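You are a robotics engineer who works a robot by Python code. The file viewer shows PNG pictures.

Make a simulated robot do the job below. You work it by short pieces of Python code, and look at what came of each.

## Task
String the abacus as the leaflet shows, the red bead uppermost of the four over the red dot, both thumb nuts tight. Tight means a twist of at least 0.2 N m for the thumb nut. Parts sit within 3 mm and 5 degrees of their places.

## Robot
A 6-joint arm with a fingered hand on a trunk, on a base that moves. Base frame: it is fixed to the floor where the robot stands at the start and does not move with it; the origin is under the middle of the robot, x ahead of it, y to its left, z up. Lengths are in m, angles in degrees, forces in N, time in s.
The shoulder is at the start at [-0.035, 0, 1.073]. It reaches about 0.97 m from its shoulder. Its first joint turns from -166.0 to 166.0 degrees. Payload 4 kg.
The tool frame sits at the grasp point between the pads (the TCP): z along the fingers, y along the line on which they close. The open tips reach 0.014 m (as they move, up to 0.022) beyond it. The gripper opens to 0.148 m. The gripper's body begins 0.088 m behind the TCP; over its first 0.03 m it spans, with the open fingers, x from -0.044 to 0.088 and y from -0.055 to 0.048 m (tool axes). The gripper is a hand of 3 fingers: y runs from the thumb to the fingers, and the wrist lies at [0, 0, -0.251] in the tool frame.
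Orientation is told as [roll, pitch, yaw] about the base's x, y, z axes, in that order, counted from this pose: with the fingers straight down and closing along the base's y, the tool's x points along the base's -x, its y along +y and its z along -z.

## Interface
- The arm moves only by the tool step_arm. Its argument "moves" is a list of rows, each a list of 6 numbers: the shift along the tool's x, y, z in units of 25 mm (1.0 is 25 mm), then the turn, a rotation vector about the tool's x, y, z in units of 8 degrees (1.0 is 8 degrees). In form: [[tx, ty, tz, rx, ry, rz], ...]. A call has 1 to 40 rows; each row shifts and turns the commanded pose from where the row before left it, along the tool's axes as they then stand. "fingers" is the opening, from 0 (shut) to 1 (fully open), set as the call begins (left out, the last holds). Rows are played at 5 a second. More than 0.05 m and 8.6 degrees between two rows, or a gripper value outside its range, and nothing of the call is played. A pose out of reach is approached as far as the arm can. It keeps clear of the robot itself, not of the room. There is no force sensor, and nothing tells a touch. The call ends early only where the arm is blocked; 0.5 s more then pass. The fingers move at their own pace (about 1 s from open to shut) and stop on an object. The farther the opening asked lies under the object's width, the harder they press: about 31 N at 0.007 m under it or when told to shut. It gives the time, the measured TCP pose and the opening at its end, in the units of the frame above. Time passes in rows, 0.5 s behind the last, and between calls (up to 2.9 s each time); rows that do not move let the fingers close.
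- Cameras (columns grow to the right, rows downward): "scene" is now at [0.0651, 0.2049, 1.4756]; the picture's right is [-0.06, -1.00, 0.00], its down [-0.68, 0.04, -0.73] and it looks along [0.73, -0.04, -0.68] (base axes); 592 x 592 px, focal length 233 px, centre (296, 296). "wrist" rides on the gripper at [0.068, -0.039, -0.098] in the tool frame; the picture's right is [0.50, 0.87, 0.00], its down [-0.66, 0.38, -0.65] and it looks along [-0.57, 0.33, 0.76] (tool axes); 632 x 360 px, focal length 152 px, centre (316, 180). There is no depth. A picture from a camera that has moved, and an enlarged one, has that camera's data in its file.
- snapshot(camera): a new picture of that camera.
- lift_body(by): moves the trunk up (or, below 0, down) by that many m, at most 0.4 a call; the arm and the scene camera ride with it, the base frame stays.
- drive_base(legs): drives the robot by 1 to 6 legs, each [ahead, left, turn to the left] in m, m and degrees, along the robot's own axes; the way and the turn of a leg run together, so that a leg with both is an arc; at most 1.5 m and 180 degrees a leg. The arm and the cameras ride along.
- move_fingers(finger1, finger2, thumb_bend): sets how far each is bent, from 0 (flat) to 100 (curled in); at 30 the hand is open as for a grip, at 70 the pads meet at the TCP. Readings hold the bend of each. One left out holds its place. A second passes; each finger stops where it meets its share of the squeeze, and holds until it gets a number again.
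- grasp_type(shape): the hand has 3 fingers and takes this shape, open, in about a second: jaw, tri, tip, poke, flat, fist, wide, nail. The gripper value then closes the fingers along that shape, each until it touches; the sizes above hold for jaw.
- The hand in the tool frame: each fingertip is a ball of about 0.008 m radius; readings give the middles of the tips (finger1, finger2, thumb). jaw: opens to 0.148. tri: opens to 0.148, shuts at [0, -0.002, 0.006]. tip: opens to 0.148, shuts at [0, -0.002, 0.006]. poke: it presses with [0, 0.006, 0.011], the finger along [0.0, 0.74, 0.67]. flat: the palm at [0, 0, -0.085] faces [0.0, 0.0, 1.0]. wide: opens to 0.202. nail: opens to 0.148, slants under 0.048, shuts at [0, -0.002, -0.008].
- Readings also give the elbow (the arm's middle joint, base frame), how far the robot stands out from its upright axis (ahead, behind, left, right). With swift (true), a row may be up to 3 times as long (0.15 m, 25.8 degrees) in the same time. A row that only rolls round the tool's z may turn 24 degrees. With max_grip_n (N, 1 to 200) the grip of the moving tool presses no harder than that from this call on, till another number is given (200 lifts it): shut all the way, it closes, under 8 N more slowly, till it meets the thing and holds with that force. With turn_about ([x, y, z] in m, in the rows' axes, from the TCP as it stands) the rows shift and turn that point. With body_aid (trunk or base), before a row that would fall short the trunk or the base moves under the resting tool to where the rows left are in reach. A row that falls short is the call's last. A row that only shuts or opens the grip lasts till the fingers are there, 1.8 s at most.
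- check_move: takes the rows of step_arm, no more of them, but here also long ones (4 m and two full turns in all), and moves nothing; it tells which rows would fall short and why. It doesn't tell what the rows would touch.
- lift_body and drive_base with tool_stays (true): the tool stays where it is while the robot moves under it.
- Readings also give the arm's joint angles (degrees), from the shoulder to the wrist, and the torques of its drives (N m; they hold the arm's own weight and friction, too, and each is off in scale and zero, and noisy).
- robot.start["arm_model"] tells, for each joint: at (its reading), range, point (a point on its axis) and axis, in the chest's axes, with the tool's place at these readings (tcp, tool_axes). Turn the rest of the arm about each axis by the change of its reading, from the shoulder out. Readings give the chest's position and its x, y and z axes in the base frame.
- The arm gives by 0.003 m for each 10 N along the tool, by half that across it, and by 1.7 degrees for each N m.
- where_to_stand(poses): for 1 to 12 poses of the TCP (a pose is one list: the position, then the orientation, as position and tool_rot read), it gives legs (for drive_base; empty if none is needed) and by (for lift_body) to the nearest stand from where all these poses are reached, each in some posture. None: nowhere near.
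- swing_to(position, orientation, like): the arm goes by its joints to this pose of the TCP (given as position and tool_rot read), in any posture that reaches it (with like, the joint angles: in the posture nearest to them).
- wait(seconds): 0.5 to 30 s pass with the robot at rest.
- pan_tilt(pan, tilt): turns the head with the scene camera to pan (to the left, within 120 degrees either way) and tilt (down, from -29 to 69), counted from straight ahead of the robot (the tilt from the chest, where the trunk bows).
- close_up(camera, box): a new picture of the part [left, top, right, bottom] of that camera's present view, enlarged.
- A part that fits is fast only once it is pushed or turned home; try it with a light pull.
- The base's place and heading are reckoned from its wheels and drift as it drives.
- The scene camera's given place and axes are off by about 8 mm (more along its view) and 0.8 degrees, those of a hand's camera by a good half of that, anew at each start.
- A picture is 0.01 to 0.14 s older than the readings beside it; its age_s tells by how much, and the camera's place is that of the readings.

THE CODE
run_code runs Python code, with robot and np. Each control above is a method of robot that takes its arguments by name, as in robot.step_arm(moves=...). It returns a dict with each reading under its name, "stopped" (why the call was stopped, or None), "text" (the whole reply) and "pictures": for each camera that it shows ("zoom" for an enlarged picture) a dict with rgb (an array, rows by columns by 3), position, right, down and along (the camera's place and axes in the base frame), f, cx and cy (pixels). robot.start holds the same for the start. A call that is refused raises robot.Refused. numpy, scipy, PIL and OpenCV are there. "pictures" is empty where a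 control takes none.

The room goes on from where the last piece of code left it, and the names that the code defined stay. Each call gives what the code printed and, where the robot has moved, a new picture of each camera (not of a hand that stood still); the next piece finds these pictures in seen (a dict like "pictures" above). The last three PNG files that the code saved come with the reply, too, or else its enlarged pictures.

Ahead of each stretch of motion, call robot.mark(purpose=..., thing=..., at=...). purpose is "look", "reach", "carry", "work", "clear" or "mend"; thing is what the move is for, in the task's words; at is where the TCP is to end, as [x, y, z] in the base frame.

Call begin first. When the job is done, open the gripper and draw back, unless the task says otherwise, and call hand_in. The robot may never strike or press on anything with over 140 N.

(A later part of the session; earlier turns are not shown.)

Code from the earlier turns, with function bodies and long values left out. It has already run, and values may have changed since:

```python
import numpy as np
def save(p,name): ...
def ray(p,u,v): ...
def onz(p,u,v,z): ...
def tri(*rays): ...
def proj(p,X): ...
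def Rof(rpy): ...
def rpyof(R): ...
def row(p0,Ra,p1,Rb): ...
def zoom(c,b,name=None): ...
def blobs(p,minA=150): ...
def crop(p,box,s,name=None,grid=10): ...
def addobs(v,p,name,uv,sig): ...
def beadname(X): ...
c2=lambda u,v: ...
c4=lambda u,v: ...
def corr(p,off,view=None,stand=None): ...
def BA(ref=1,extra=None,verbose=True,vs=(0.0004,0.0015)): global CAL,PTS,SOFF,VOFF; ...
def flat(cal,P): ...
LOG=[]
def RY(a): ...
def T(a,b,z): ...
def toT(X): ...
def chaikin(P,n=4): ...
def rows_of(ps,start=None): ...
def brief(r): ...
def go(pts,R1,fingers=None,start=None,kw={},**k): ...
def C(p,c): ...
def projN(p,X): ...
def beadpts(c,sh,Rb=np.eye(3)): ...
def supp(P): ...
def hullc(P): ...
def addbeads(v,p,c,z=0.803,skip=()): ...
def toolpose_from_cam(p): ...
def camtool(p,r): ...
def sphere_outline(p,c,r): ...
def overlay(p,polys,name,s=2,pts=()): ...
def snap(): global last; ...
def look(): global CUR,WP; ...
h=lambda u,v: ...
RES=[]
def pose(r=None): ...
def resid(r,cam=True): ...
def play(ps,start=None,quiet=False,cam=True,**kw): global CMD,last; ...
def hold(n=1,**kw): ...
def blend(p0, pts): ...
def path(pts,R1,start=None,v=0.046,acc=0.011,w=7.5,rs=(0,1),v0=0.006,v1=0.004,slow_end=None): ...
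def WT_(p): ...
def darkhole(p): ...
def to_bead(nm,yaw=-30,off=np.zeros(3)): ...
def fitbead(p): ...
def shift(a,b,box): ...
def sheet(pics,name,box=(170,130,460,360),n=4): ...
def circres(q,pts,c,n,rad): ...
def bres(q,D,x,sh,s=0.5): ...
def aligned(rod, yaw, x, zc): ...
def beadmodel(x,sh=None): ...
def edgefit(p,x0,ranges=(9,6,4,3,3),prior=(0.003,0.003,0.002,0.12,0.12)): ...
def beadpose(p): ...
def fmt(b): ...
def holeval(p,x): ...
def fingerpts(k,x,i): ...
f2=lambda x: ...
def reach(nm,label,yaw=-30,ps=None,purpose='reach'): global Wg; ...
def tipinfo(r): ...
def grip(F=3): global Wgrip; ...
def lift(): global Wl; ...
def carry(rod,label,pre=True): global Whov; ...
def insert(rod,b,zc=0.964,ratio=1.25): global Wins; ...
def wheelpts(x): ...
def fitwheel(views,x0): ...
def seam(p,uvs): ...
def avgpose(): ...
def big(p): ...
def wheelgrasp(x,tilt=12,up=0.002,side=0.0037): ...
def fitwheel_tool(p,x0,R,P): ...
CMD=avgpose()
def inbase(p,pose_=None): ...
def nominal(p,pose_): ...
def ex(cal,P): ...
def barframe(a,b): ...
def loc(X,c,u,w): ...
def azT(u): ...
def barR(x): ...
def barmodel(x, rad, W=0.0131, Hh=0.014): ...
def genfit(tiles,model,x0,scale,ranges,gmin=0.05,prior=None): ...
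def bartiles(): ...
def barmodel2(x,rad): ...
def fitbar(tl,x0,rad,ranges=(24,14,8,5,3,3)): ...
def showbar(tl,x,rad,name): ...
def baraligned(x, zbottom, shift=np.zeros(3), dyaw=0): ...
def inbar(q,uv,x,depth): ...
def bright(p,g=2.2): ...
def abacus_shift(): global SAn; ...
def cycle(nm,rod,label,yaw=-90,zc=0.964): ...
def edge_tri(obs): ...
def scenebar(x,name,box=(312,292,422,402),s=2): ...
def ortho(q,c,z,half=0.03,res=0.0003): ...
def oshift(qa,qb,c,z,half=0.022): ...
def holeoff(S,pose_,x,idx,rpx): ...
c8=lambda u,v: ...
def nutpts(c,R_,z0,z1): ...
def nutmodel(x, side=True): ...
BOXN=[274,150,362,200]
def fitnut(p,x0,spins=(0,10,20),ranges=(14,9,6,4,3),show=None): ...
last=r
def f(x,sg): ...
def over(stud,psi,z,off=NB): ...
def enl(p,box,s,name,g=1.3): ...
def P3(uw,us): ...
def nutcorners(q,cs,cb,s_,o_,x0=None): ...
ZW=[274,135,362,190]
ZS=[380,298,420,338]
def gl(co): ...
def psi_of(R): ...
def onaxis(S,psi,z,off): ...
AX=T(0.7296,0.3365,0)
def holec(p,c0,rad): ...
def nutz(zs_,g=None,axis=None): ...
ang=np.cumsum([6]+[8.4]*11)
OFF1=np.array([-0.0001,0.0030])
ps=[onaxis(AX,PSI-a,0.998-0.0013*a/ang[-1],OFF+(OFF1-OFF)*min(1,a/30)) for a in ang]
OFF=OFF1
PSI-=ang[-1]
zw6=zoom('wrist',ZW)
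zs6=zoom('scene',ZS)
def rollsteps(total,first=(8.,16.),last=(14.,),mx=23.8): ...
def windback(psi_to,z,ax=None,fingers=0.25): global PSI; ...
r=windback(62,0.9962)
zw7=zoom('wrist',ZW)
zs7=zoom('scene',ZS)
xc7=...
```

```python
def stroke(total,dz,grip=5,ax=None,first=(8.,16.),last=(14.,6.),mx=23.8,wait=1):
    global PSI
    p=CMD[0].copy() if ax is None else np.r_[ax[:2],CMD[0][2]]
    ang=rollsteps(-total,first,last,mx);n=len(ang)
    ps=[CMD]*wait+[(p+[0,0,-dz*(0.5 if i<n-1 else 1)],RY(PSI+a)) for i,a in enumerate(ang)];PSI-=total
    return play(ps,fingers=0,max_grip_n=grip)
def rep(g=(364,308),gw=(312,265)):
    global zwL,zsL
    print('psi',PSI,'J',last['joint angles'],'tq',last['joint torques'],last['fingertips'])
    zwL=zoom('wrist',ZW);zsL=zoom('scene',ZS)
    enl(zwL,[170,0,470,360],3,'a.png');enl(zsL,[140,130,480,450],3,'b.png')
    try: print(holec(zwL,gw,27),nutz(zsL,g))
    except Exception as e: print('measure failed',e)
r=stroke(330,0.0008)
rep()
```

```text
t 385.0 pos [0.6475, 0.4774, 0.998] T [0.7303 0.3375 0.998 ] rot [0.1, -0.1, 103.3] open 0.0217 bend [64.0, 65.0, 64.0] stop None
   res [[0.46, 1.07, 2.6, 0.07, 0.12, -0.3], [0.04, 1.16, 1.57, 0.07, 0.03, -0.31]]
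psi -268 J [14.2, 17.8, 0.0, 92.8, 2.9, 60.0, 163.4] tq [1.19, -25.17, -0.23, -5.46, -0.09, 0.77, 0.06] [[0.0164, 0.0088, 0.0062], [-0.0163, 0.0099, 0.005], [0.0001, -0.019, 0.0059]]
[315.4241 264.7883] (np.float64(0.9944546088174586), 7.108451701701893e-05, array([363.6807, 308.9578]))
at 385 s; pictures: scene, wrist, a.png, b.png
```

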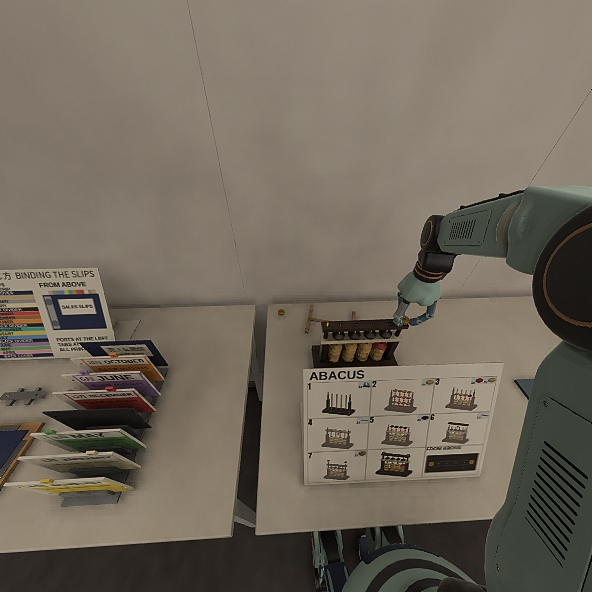

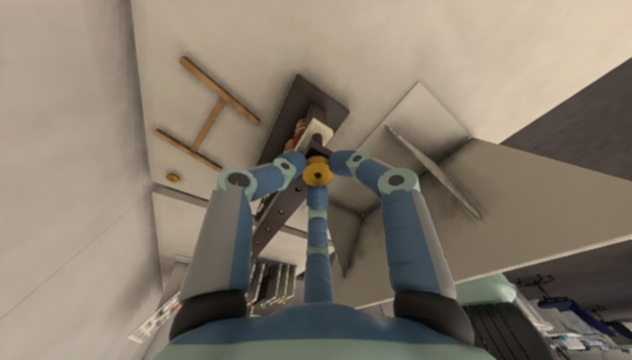

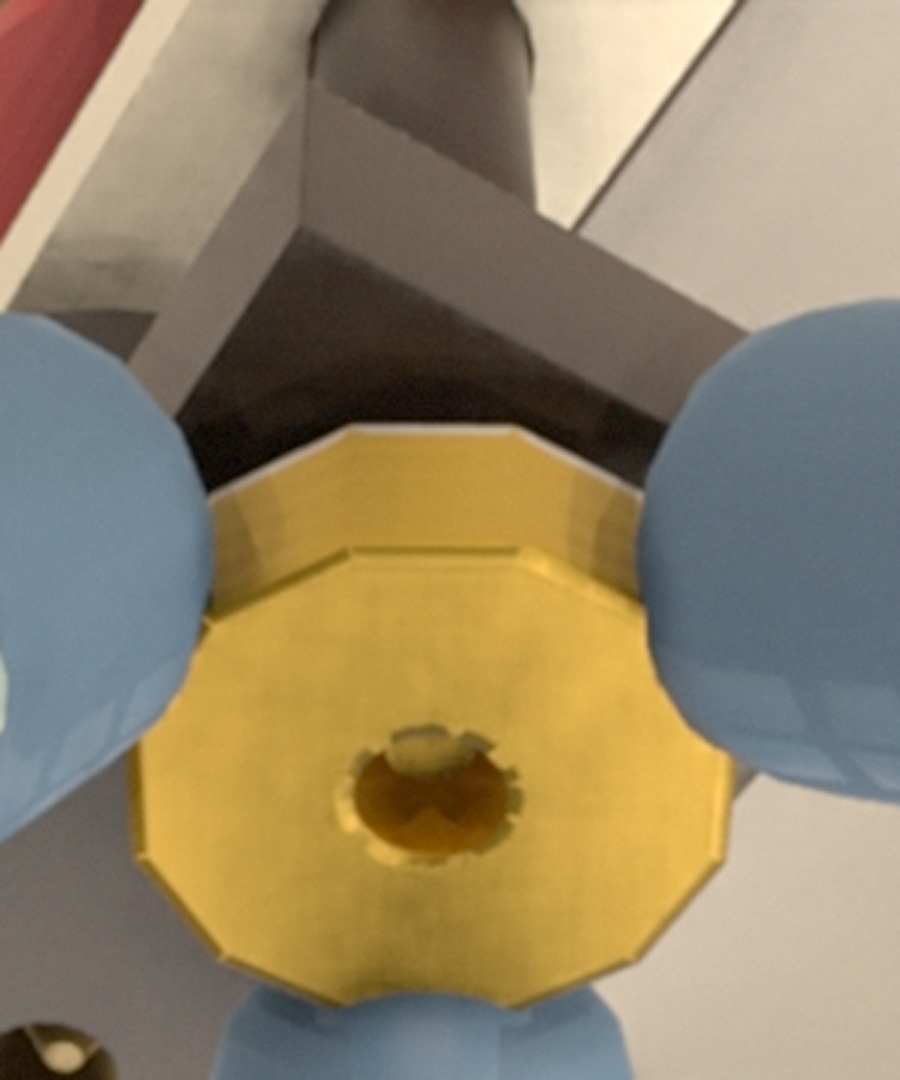

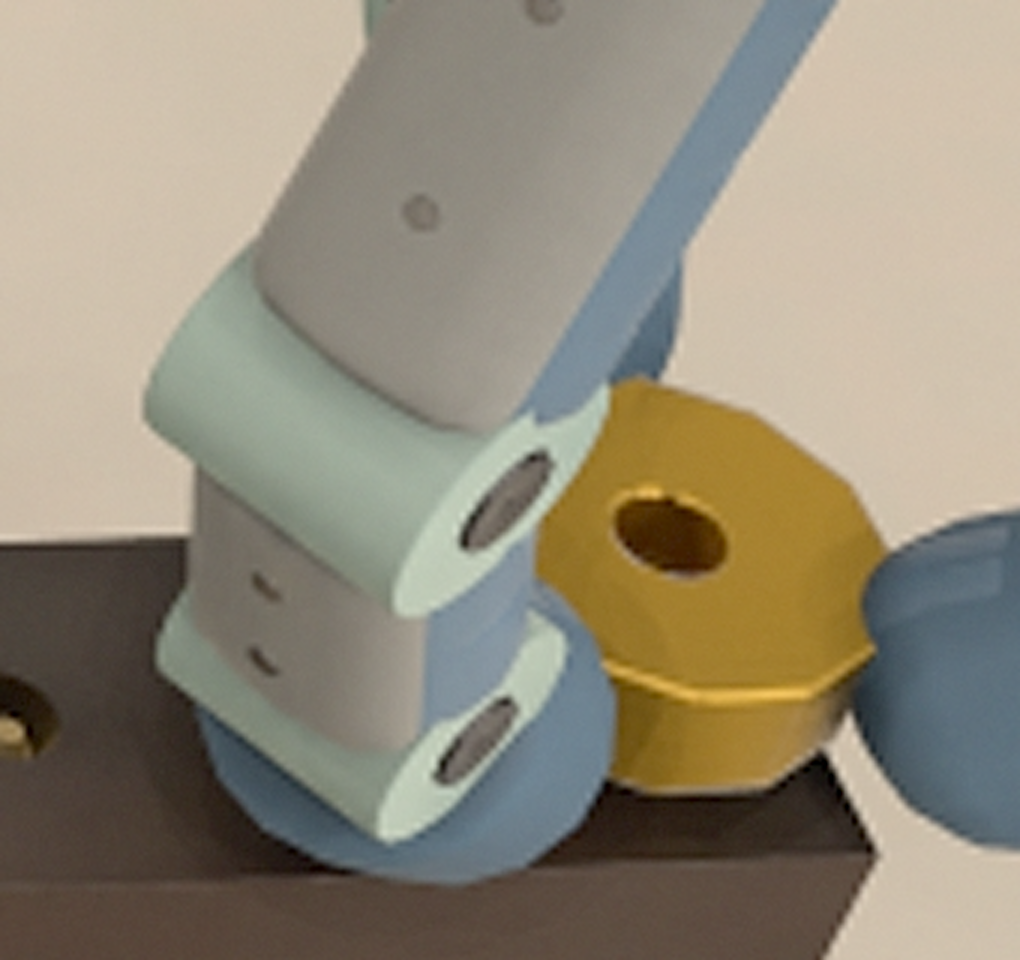

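```python
r=windback(62,0.9954)
print(r['joint torques'])
zb=zoom('scene',ZS);print(nutz(zb,(363,309)))
r=stroke(330,0.0008)
rep((362,312))
```

```text
t 389.5 pos [0.6478, 0.477, 0.9982] T [0.7305 0.337  0.9982] rot [0.1, -0.1, 73.4] open 0.0382 bend [60.0, 60.0, 59.0] stop None
   res [[0.76, 0.67, 2.8, 0.12, 0.07, -0.2], [-0.34, -0.01, 0.63, 0.09, 0.12, -0.0]]
[1.2, -24.87, -0.15, -6.12, 0.0, -0.17, 0.1]
(np.float64(0.9944604098209482), 0.0002076997610725198, array([362.7412, 308.2751]))
t 394.4 pos [0.6469, 0.4775, 0.9971] T [0.7297 0.3377 0.9971] rot [0.3, -0.1, 103.4] open 0.025 bend [64.0, 64.0, 63.0] stop None
   res [[-0.14, 1.17, 2.5, 0.03, 0.32, -0.2], [-0.27, -0.22, 0.19, 0.08, 0.15, -0.2]]
psi -268 J [14.2, 18.0, 0.0, 92.7, 2.8, 60.2, 163.4] tq [0.48, -25.57, 0.0, -6.44, 0.12, -0.22, 0.03] [[0.0175, 0.0089, 0.0056], [-0.016, 0.0092, 0.0055], [0.0003, -0.0198, 0.0047]]
[314.0201 264.1518] (np.float64(0.9935752223086181), 0.00015965955332182207, array([361.592 , 311.4698]))
at 394 s; pictures: scene, wrist, a.png, b.png
```

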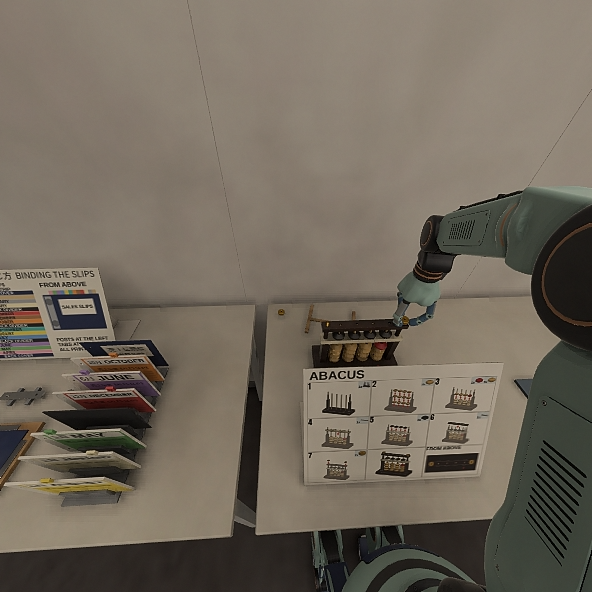

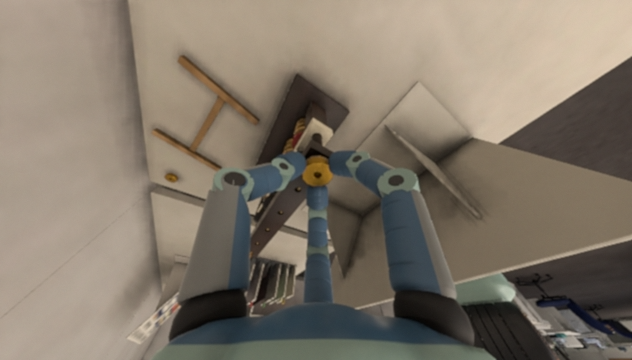

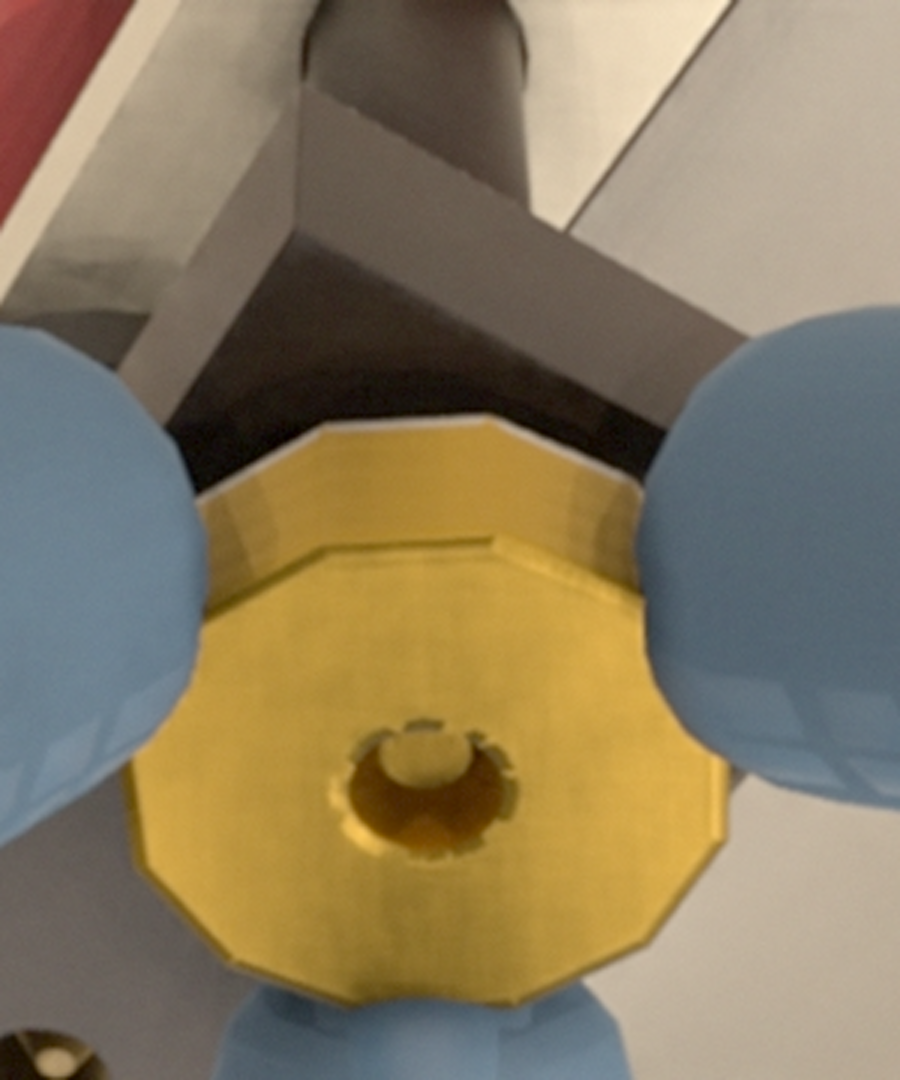

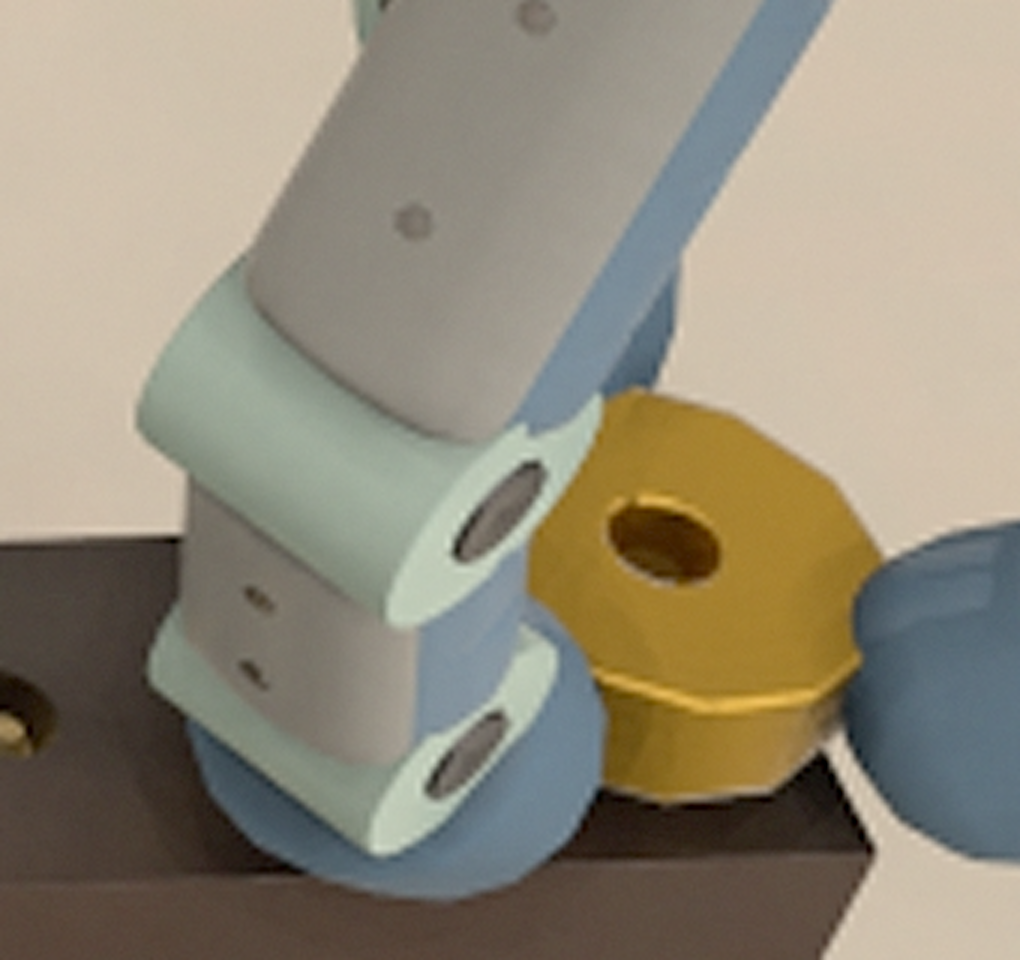

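```python
def spin_now(x0):
    z=zoom('wrist',BOXN);import io,contextlib
    with contextlib.redirect_stdout(io.StringIO()): x=fitnut(z,x0,spins=(0,10,20))
    return np.degrees(x[5])%30,z
XN=np.array([0.0005,0.0002,0.0019,0,0,0.])
def part(total,dz,grip,wait=0,first=(8.,16.),last=(12.,),mx=23.8):
    global PSI
    p=CMD[0].copy();ang=rollsteps(-total,first,last,mx)
    ps=[CMD]*wait+[(p+[0,0,-dz],RY(PSI+a)) for a in ang];PSI-=total
    return play(ps,fingers=0,max_grip_n=grip,quiet=True)
def run_down(nparts,g,step=82.5,grip=5,thr=0.165):
    for k in range(nparts):
        r=part(step,0.001*step/360,grip,wait=(k==0))
        sp,z=spin_now(XN);zs_=zoom('scene',ZS)
        try: nz=nutz(zs_,g)
        except Exception: nz=None
        print('psi',PSI,'tq',r['joint torques'][-3:],'yaw err',RES[-1][1][:,5].round(2),'spin %.1f'%sp,nz)
        if r['joint torques'][-1]>thr or r['stopped']: return True
    return False
r=windback(62,0.9946)
print(r['joint torques'],spin_now(XN)[0])
seated=run_down(4,(361,313))
print(seated);rep((360,315))
```

```text
t 398.9 pos [0.6467, 0.4779, 0.9971] T [0.7296 0.3381 0.9971] rot [0.2, 0.1, 73.8] open 0.036 bend [60.0, 60.0, 60.0] stop None
   res [[-0.34, 1.57, 2.5, -0.04, 0.22, 0.2], [-0.74, 0.85, 0.49, -0.06, 0.0, 0.23]]
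[0.86, -24.77, -0.3, -6.17, 0.0, -0.08, 0.06] 11.787203828998207
psi -20.5 tq [0.07, 0.84, 0.06] yaw err [-0.1 -0.1] spin 9.4 (np.float64(0.9932805740974855), 0.0009710765442818403, array([367.6644, 315.3257]))
psi -103.0 tq [0.52, 0.35, 0.07] yaw err [-0.4  -0.39] spin 9.1 (np.float64(0.9930619897042293), 0.00022078601706948276, array([359.4801, 313.0618]))
psi -185.5 tq [0.16, 0.07, 0.08] yaw err [-0.1  -0.03] spin 5.7 (np.float64(0.9927928243695158), 0.0001369951218721578, array([360.6248, 314.2612]))
psi -268.0 tq [-0.02, 0.04, 0.07] yaw err [-0.2  -0.12] spin 8.6 (np.float64(0.9927432346071765), 0.00010715649836022802, array([360.2865, 314.4788]))
False
psi -268.0 J [14.2, 17.9, 0.0, 93.0, 2.8, 59.7, 163.3] tq [0.36, -24.3, -0.24, -6.21, -0.02, 0.04, 0.07] [[0.0155, 0.01, 0.0075], [-0.0165, 0.0081, 0.0063], [0.0002, -0.018, 0.0071]]
[314.8325 268.5423] (np.float64(0.9927521845848456), 0.0001061148790192574, array([360.3077, 314.4496]))
at 405 s; pictures: scene, wrist, a.png, b.png
```

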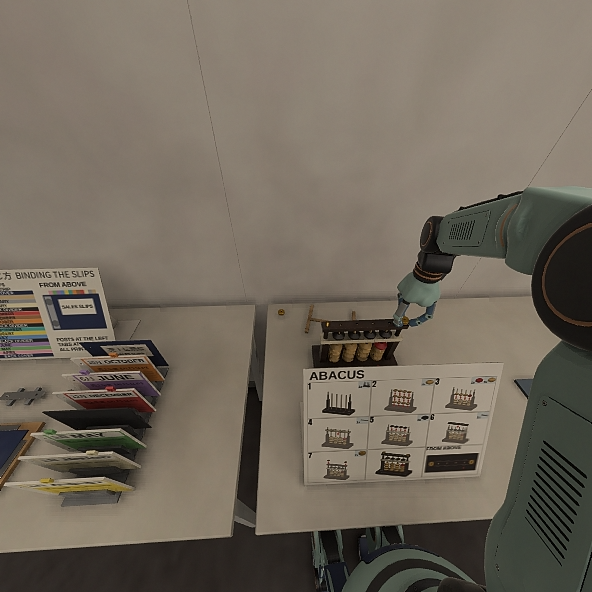

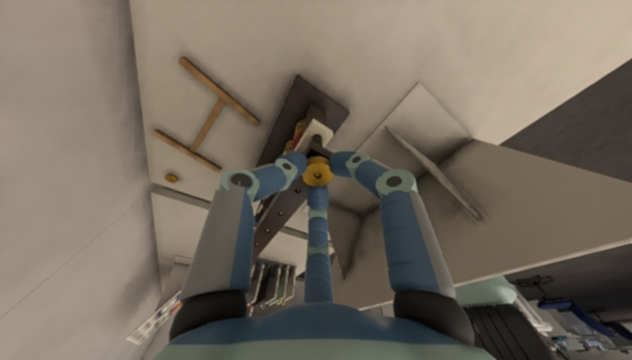

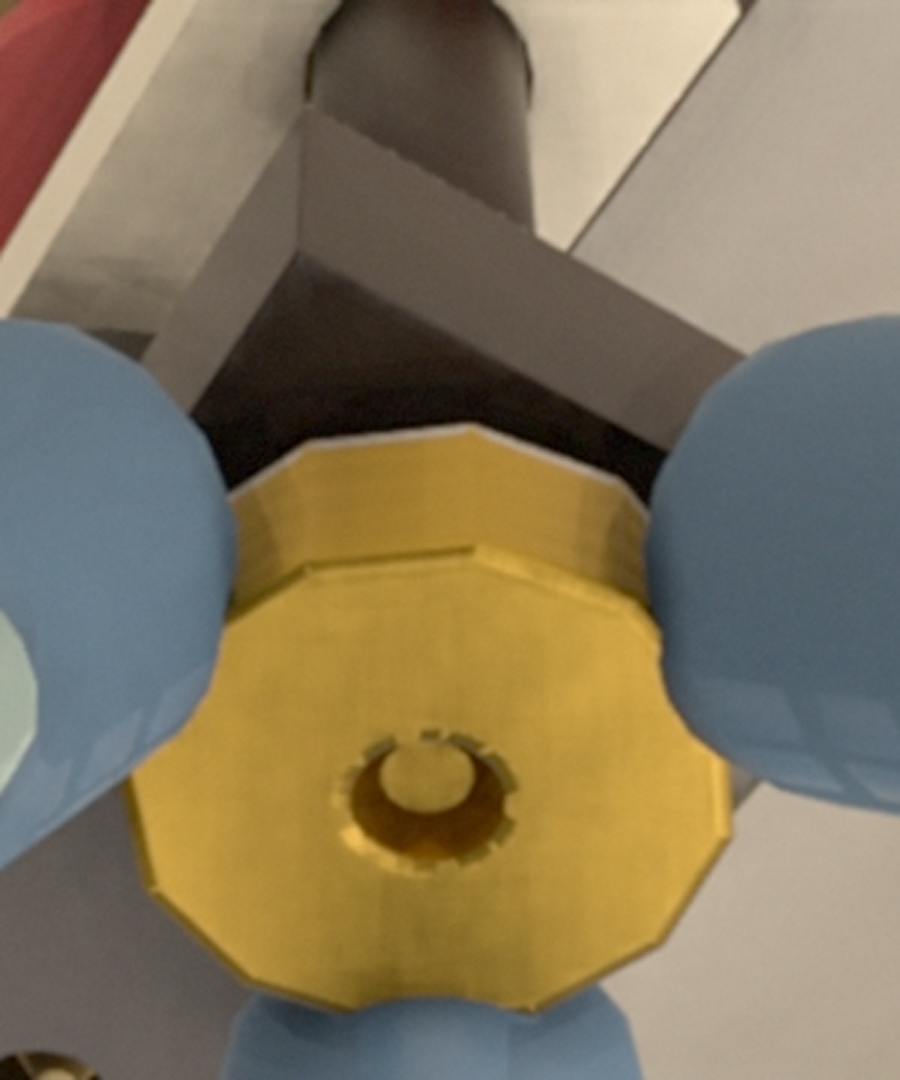

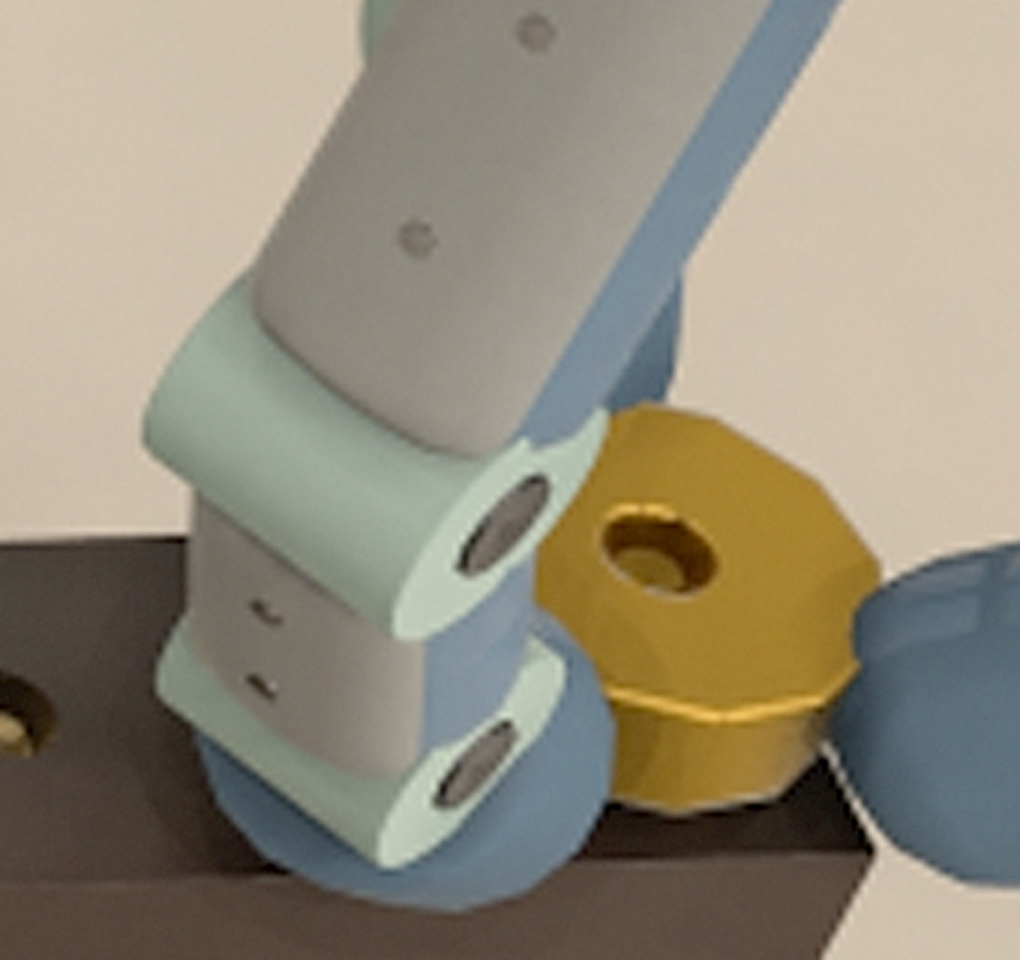

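```python
r=windback(62,0.9942)
print(r['joint torques'],spin_now(XN)[0],nutz(zoom('scene',ZS),(360,315)))
seated=run_down(4,(359,317),thr=0.14)
print(seated);rep((359,317))
```

```text
t 409.9 pos [0.6476, 0.4767, 0.9967] T [0.7302 0.3367 0.9967] rot [0.3, 0.0, 73.6] open 0.0378 bend [60.0, 60.0, 60.0] stop None
   res [[0.56, 0.37, 2.5, 0.08, 0.29, 0.0], [-0.56, -0.01, 1.1, -0.03, 0.22, -0.04]]
[0.99, -25.46, -0.28, -5.86, -0.03, -0.2, 0.1] 8.547511717971977 (np.float64(0.9926330692648049), 0.00018734060788655547, array([360.0041, 314.5879]))
psi -20.5 tq [0.26, 0.7, 0.09] yaw err [-0.6  -0.45] spin 4.7 (np.float64(0.992508894162923), 0.001178456368013075, array([365.8011, 318.6242]))
psi -103.0 tq [0.22, 0.25, 0.09] yaw err [-0.3  -0.21] spin 7.1 (np.float64(0.9922648989833313), 0.00020548905958630082, array([359.2575, 316.2168]))
psi -185.5 tq [0.08, 0.03, 0.05] yaw err [-0.4  -0.33] spin 3.6 (np.float64(0.9918508240792362), 0.0001237457821908583, array([358.9619, 317.357 ]))
psi -268.0 tq [0.43, 0.18, 0.1] yaw err [-0.5  -0.42] spin 2.5 (np.float64(0.9917922394041), 0.00021336937391876548, array([356.6017, 317.7973]))
False
psi -268.0 J [14.2, 18.2, 0.0, 92.6, 2.8, 60.0, 163.7] tq [-1.5, -25.44, -0.28, -6.09, 0.43, 0.18, 0.1] [[0.0169, 0.0103, 0.0049], [-0.016, 0.0102, 0.0043], [0.0006, -0.0185, 0.0062]]
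[317.3623 266.7095] (np.float64(0.991797115503336), 0.00020796356952189766, array([356.6394, 317.7929]))
at 417 s; pictures: scene, wrist, a.png, b.png
```

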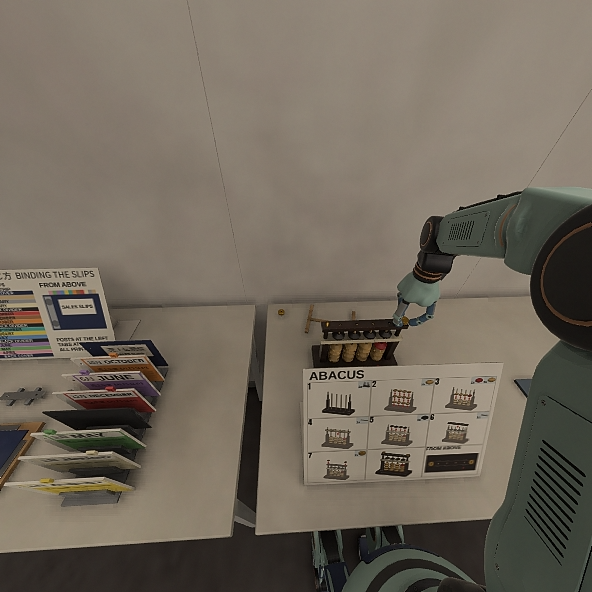

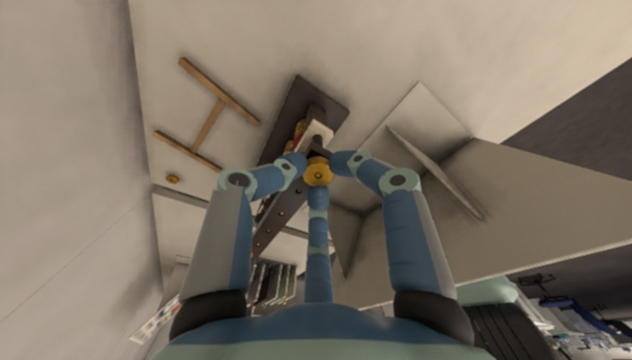

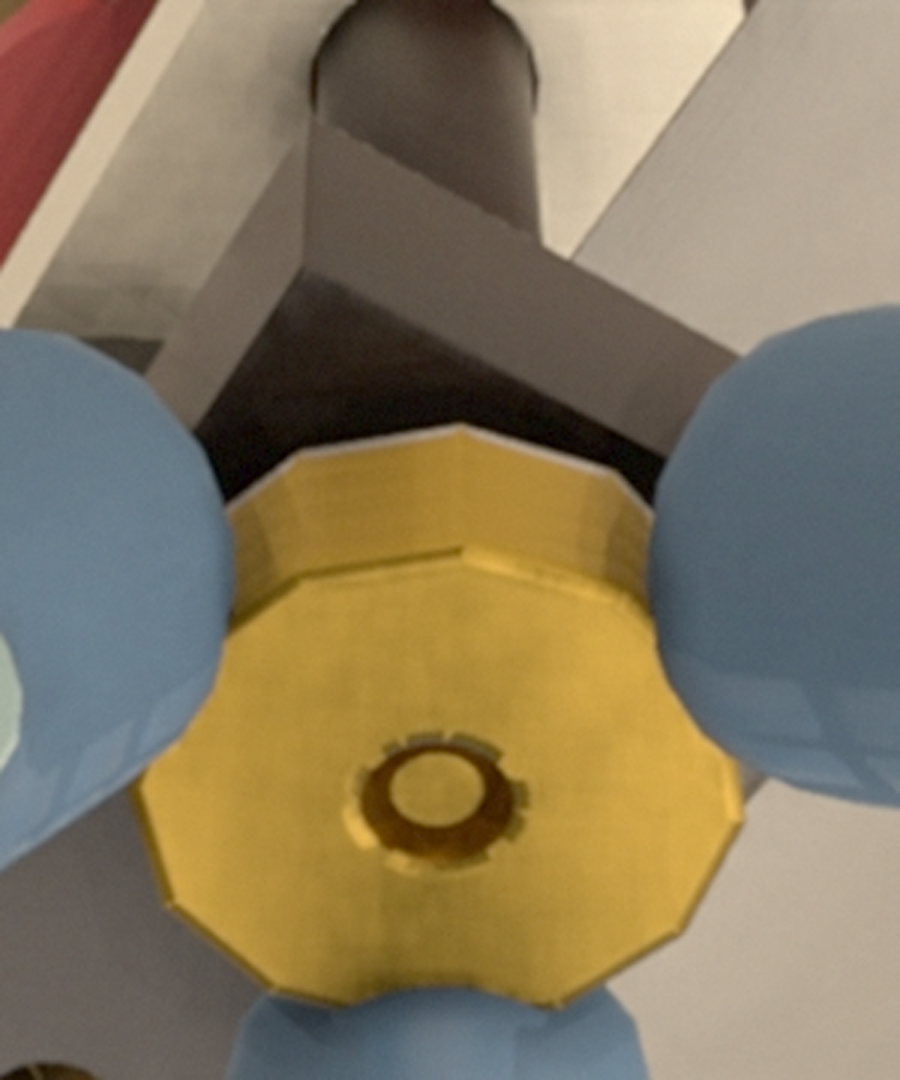

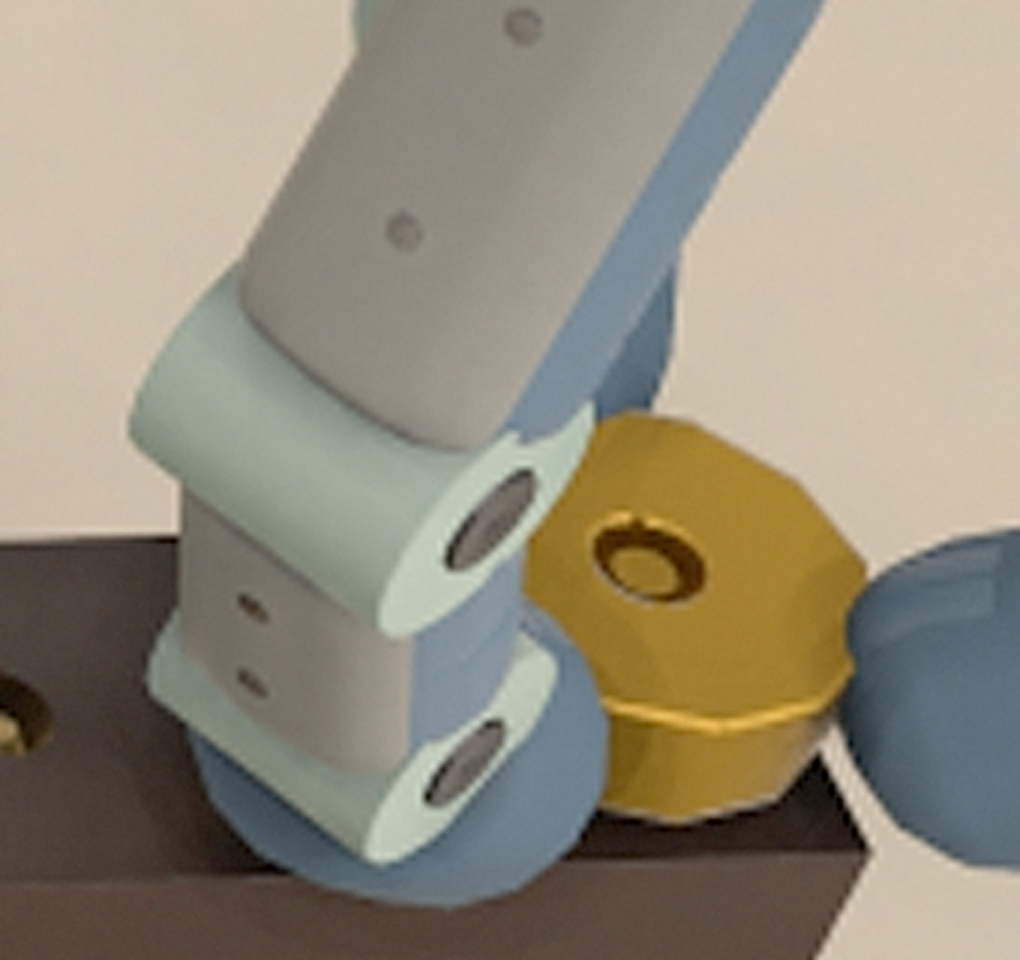

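```python
r=windback(47,0.9937)
print(r['joint torques'],spin_now(XN)[0],nutz(zoom('scene',ZS),(358,318)))
seated=run_down(5,(357,319),step=63,thr=0.14)
print(seated);rep((357,320))
```

```text
t 421.0 pos [0.6485, 0.4767, 0.9965] T [0.7311 0.3366 0.9965] rot [0.2, 0.0, 58.6] open 0.0383 bend [60.0, 60.0, 60.0] stop None
   res [[1.46, 0.37, 2.8, 0.1, 0.17, 0.0], [-0.67, 1.11, 1.99, 0.09, 0.03, -0.06]]
[0.95, -24.89, -0.25, -5.95, -0.04, -0.19, 0.11] 19.48065409758989 (np.float64(0.9916337478120022), 7.546325749550592e-05, array([358.8711, 318.3829]))
psi -16 tq [-0.03, 0.3, 0.09] yaw err [-0.3  -0.22] spin 7.5 (np.float64(0.9880121383386852), 0.00374592504135306, array([373.6358, 340.539 ]))
psi -79 tq [0.02, 0.17, 0.1] yaw err [-0.4  -0.36] spin 26.4 (np.float64(0.991479168498733), 0.00011272849329178219, array([358.7539, 319.0537]))
psi -142 tq [0.48, -0.66, 0.13] yaw err [-0.5  -0.39] spin 22.5 (np.float64(0.9902797666277228), 0.0009298255143377727, array([350.5043, 320.2856]))
psi -205 tq [-0.31, 0.03, 0.11] yaw err [-0.4  -0.44] spin 20.4 (np.float64(0.991306416951069), 8.986424680757226e-05, array([359.9727, 319.5299]))
psi -268 tq [-0.21, -0.2, 0.07] yaw err [-0.4  -0.29] spin 17.2 (np.float64(0.9914743763701668), 0.00011320337925015062, array([358.0516, 318.4885]))
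False
psi -268 J [14.2, 17.8, 0.0, 93.2, 3.0, 59.5, 163.5] tq [1.08, -24.42, -0.03, -6.46, -0.21, -0.2, 0.07] [[0.0155, 0.0109, 0.006], [-0.0144, 0.0095, 0.0056], [0.0, -0.0187, 0.0069]]
[318.0368 253.7582] (np.float64(0.9914726728473519), 0.00010175629751495941, array([358.1105, 318.5217]))
at 429 s; pictures: scene, wrist, a.png, b.png
```

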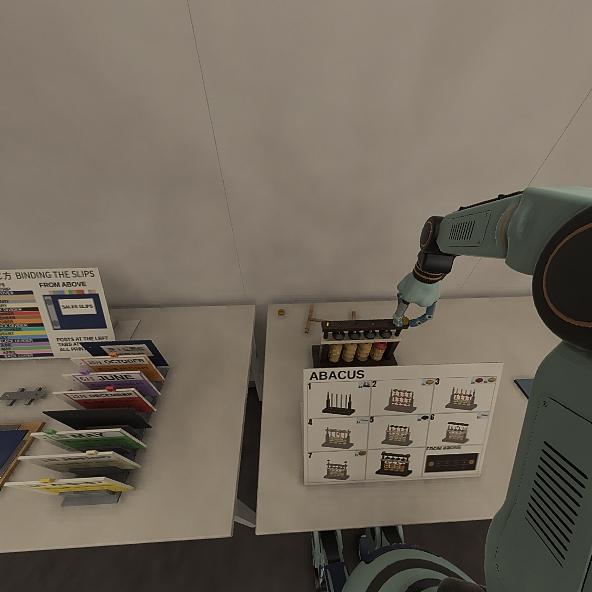

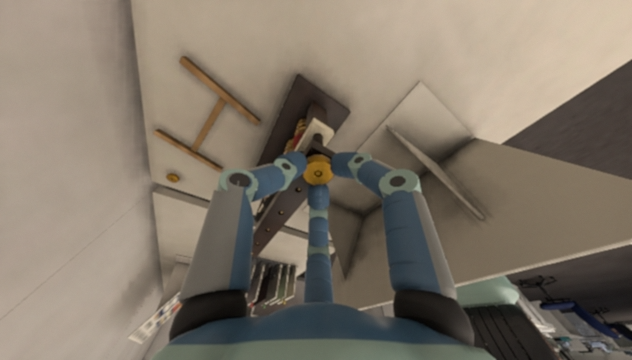

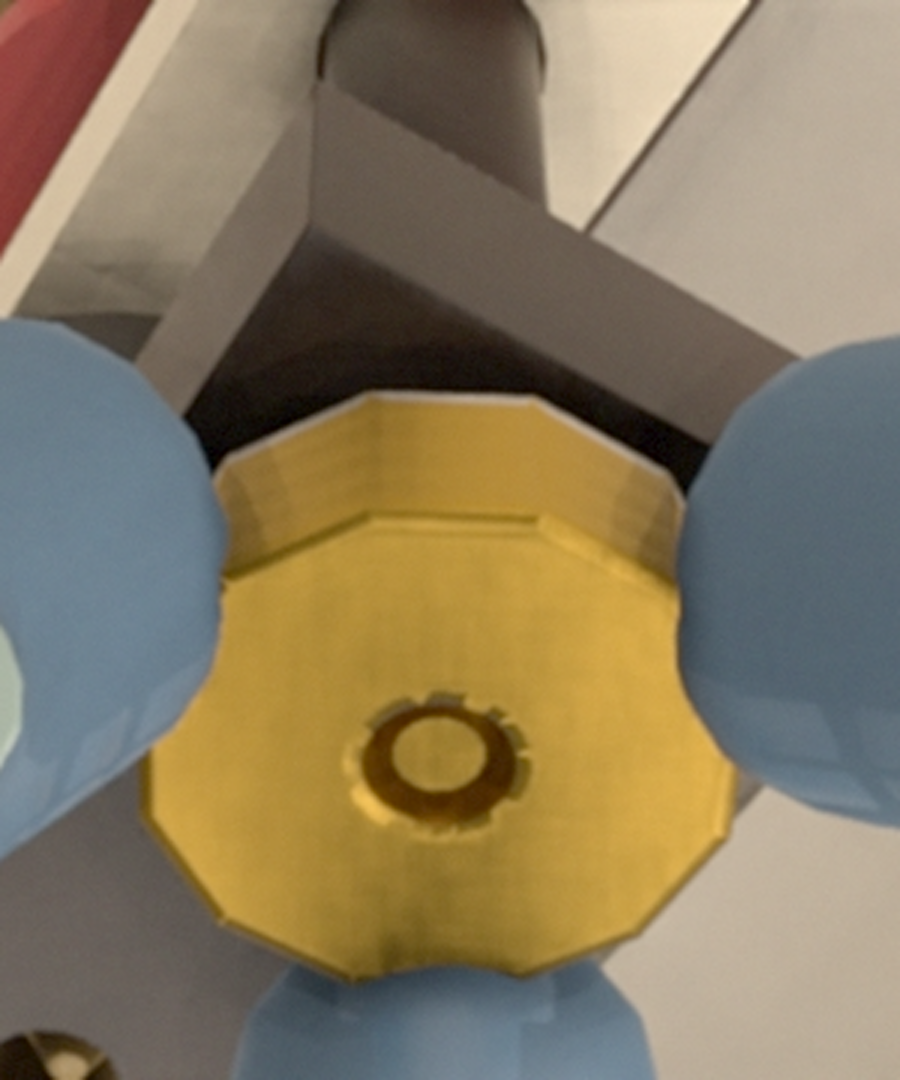

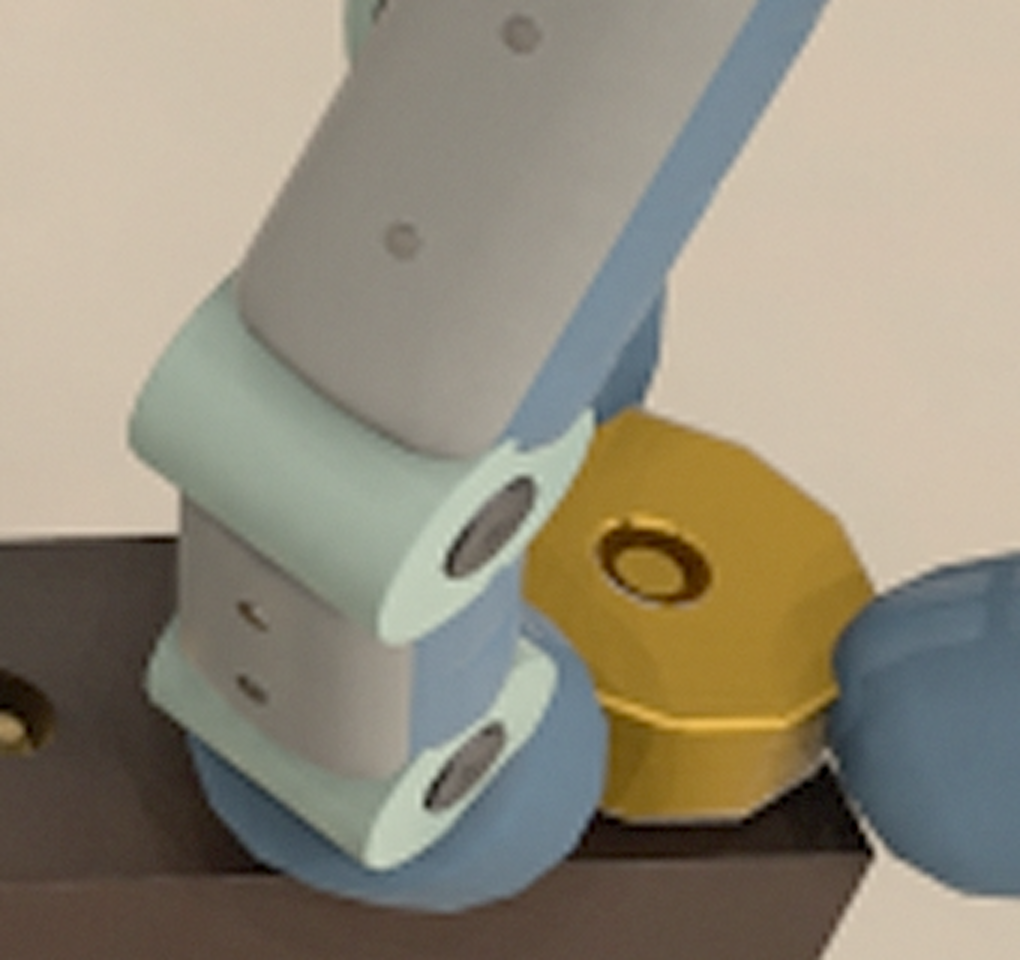

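```python
print([ (toT(c_).round(4),e_[:,:3].round(1).tolist()) for c_,e_ in RES[-6:]])
r=windback(-118,0.9943)
print(r['joint torques'])
sp,z=spin_now(XN);print(sp);x8=fitnut(z,XN,spins=(0,10,20))
rep((358,319),(313,260))
SB=zoom('scene',[305,290,415,400],'sb.png')
```

```text
[(array([0.7296, 0.3365, 0.9937]), [[1.5, 0.4, 2.8], [-0.7, 1.1, 2.0]]), (array([0.7296, 0.3365, 0.9935]), [[1.9, 0.1, 2.7], [0.7, 0.4, 0.8]]), (array([0.7296, 0.3365, 0.9934]), [[0.1, 1.9, 2.5], [-1.1, 0.1, 0.1]]), (array([0.7296, 0.3365, 0.9932]), [[-0.3, 1.4, 2.4], [-2.3, 0.7, 1.8]]), (array([0.7296, 0.3365, 0.993 ]), [[0.5, 2.2, 2.7], [-0.9, 1.7, 1.2]]), (array([0.7296, 0.3365, 0.9928]), [[0.3, 2.7, 2.8], [0.3, 1.9, 1.5]])]
t 432.3 pos [0.6483, 0.4769, 0.9964] T [0.731  0.3368 0.9964] rot [0.1, 0.0, -106.5] open 0.0358 bend [60.0, 60.0, 61.0] stop None
   res [[1.26, 0.57, 2.1, -0.03, -0.1, -0.1], [-0.79, 1.59, 1.33, -0.01, -0.12, 0.03]]
[0.47, -25.58, -0.05, -5.8, -0.06, -0.15, 0.05]
17.360558926251546
nut [0.01 1.49 2.65] tilt [ 0.7 -0.1] spin 17.4 q 0.96 120
psi -118 J [14.1, 17.8, 0.0, 93.0, 2.7, 59.7, 13.4] tq [0.47, -25.58, -0.05, -5.8, -0.06, -0.15, 0.05] [[0.0238, 0.0137, 0.0061], [-0.0225, 0.012, 0.0068], [0.0002, -0.0261, 0.0061]]
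[314.4575 266.2306] (np.float64(0.992610948628777), 0.0006588855688928065, array([364.1963, 316.6434]))
at 432 s; pictures: scene, wrist, a.png, b.png, sb.png
```

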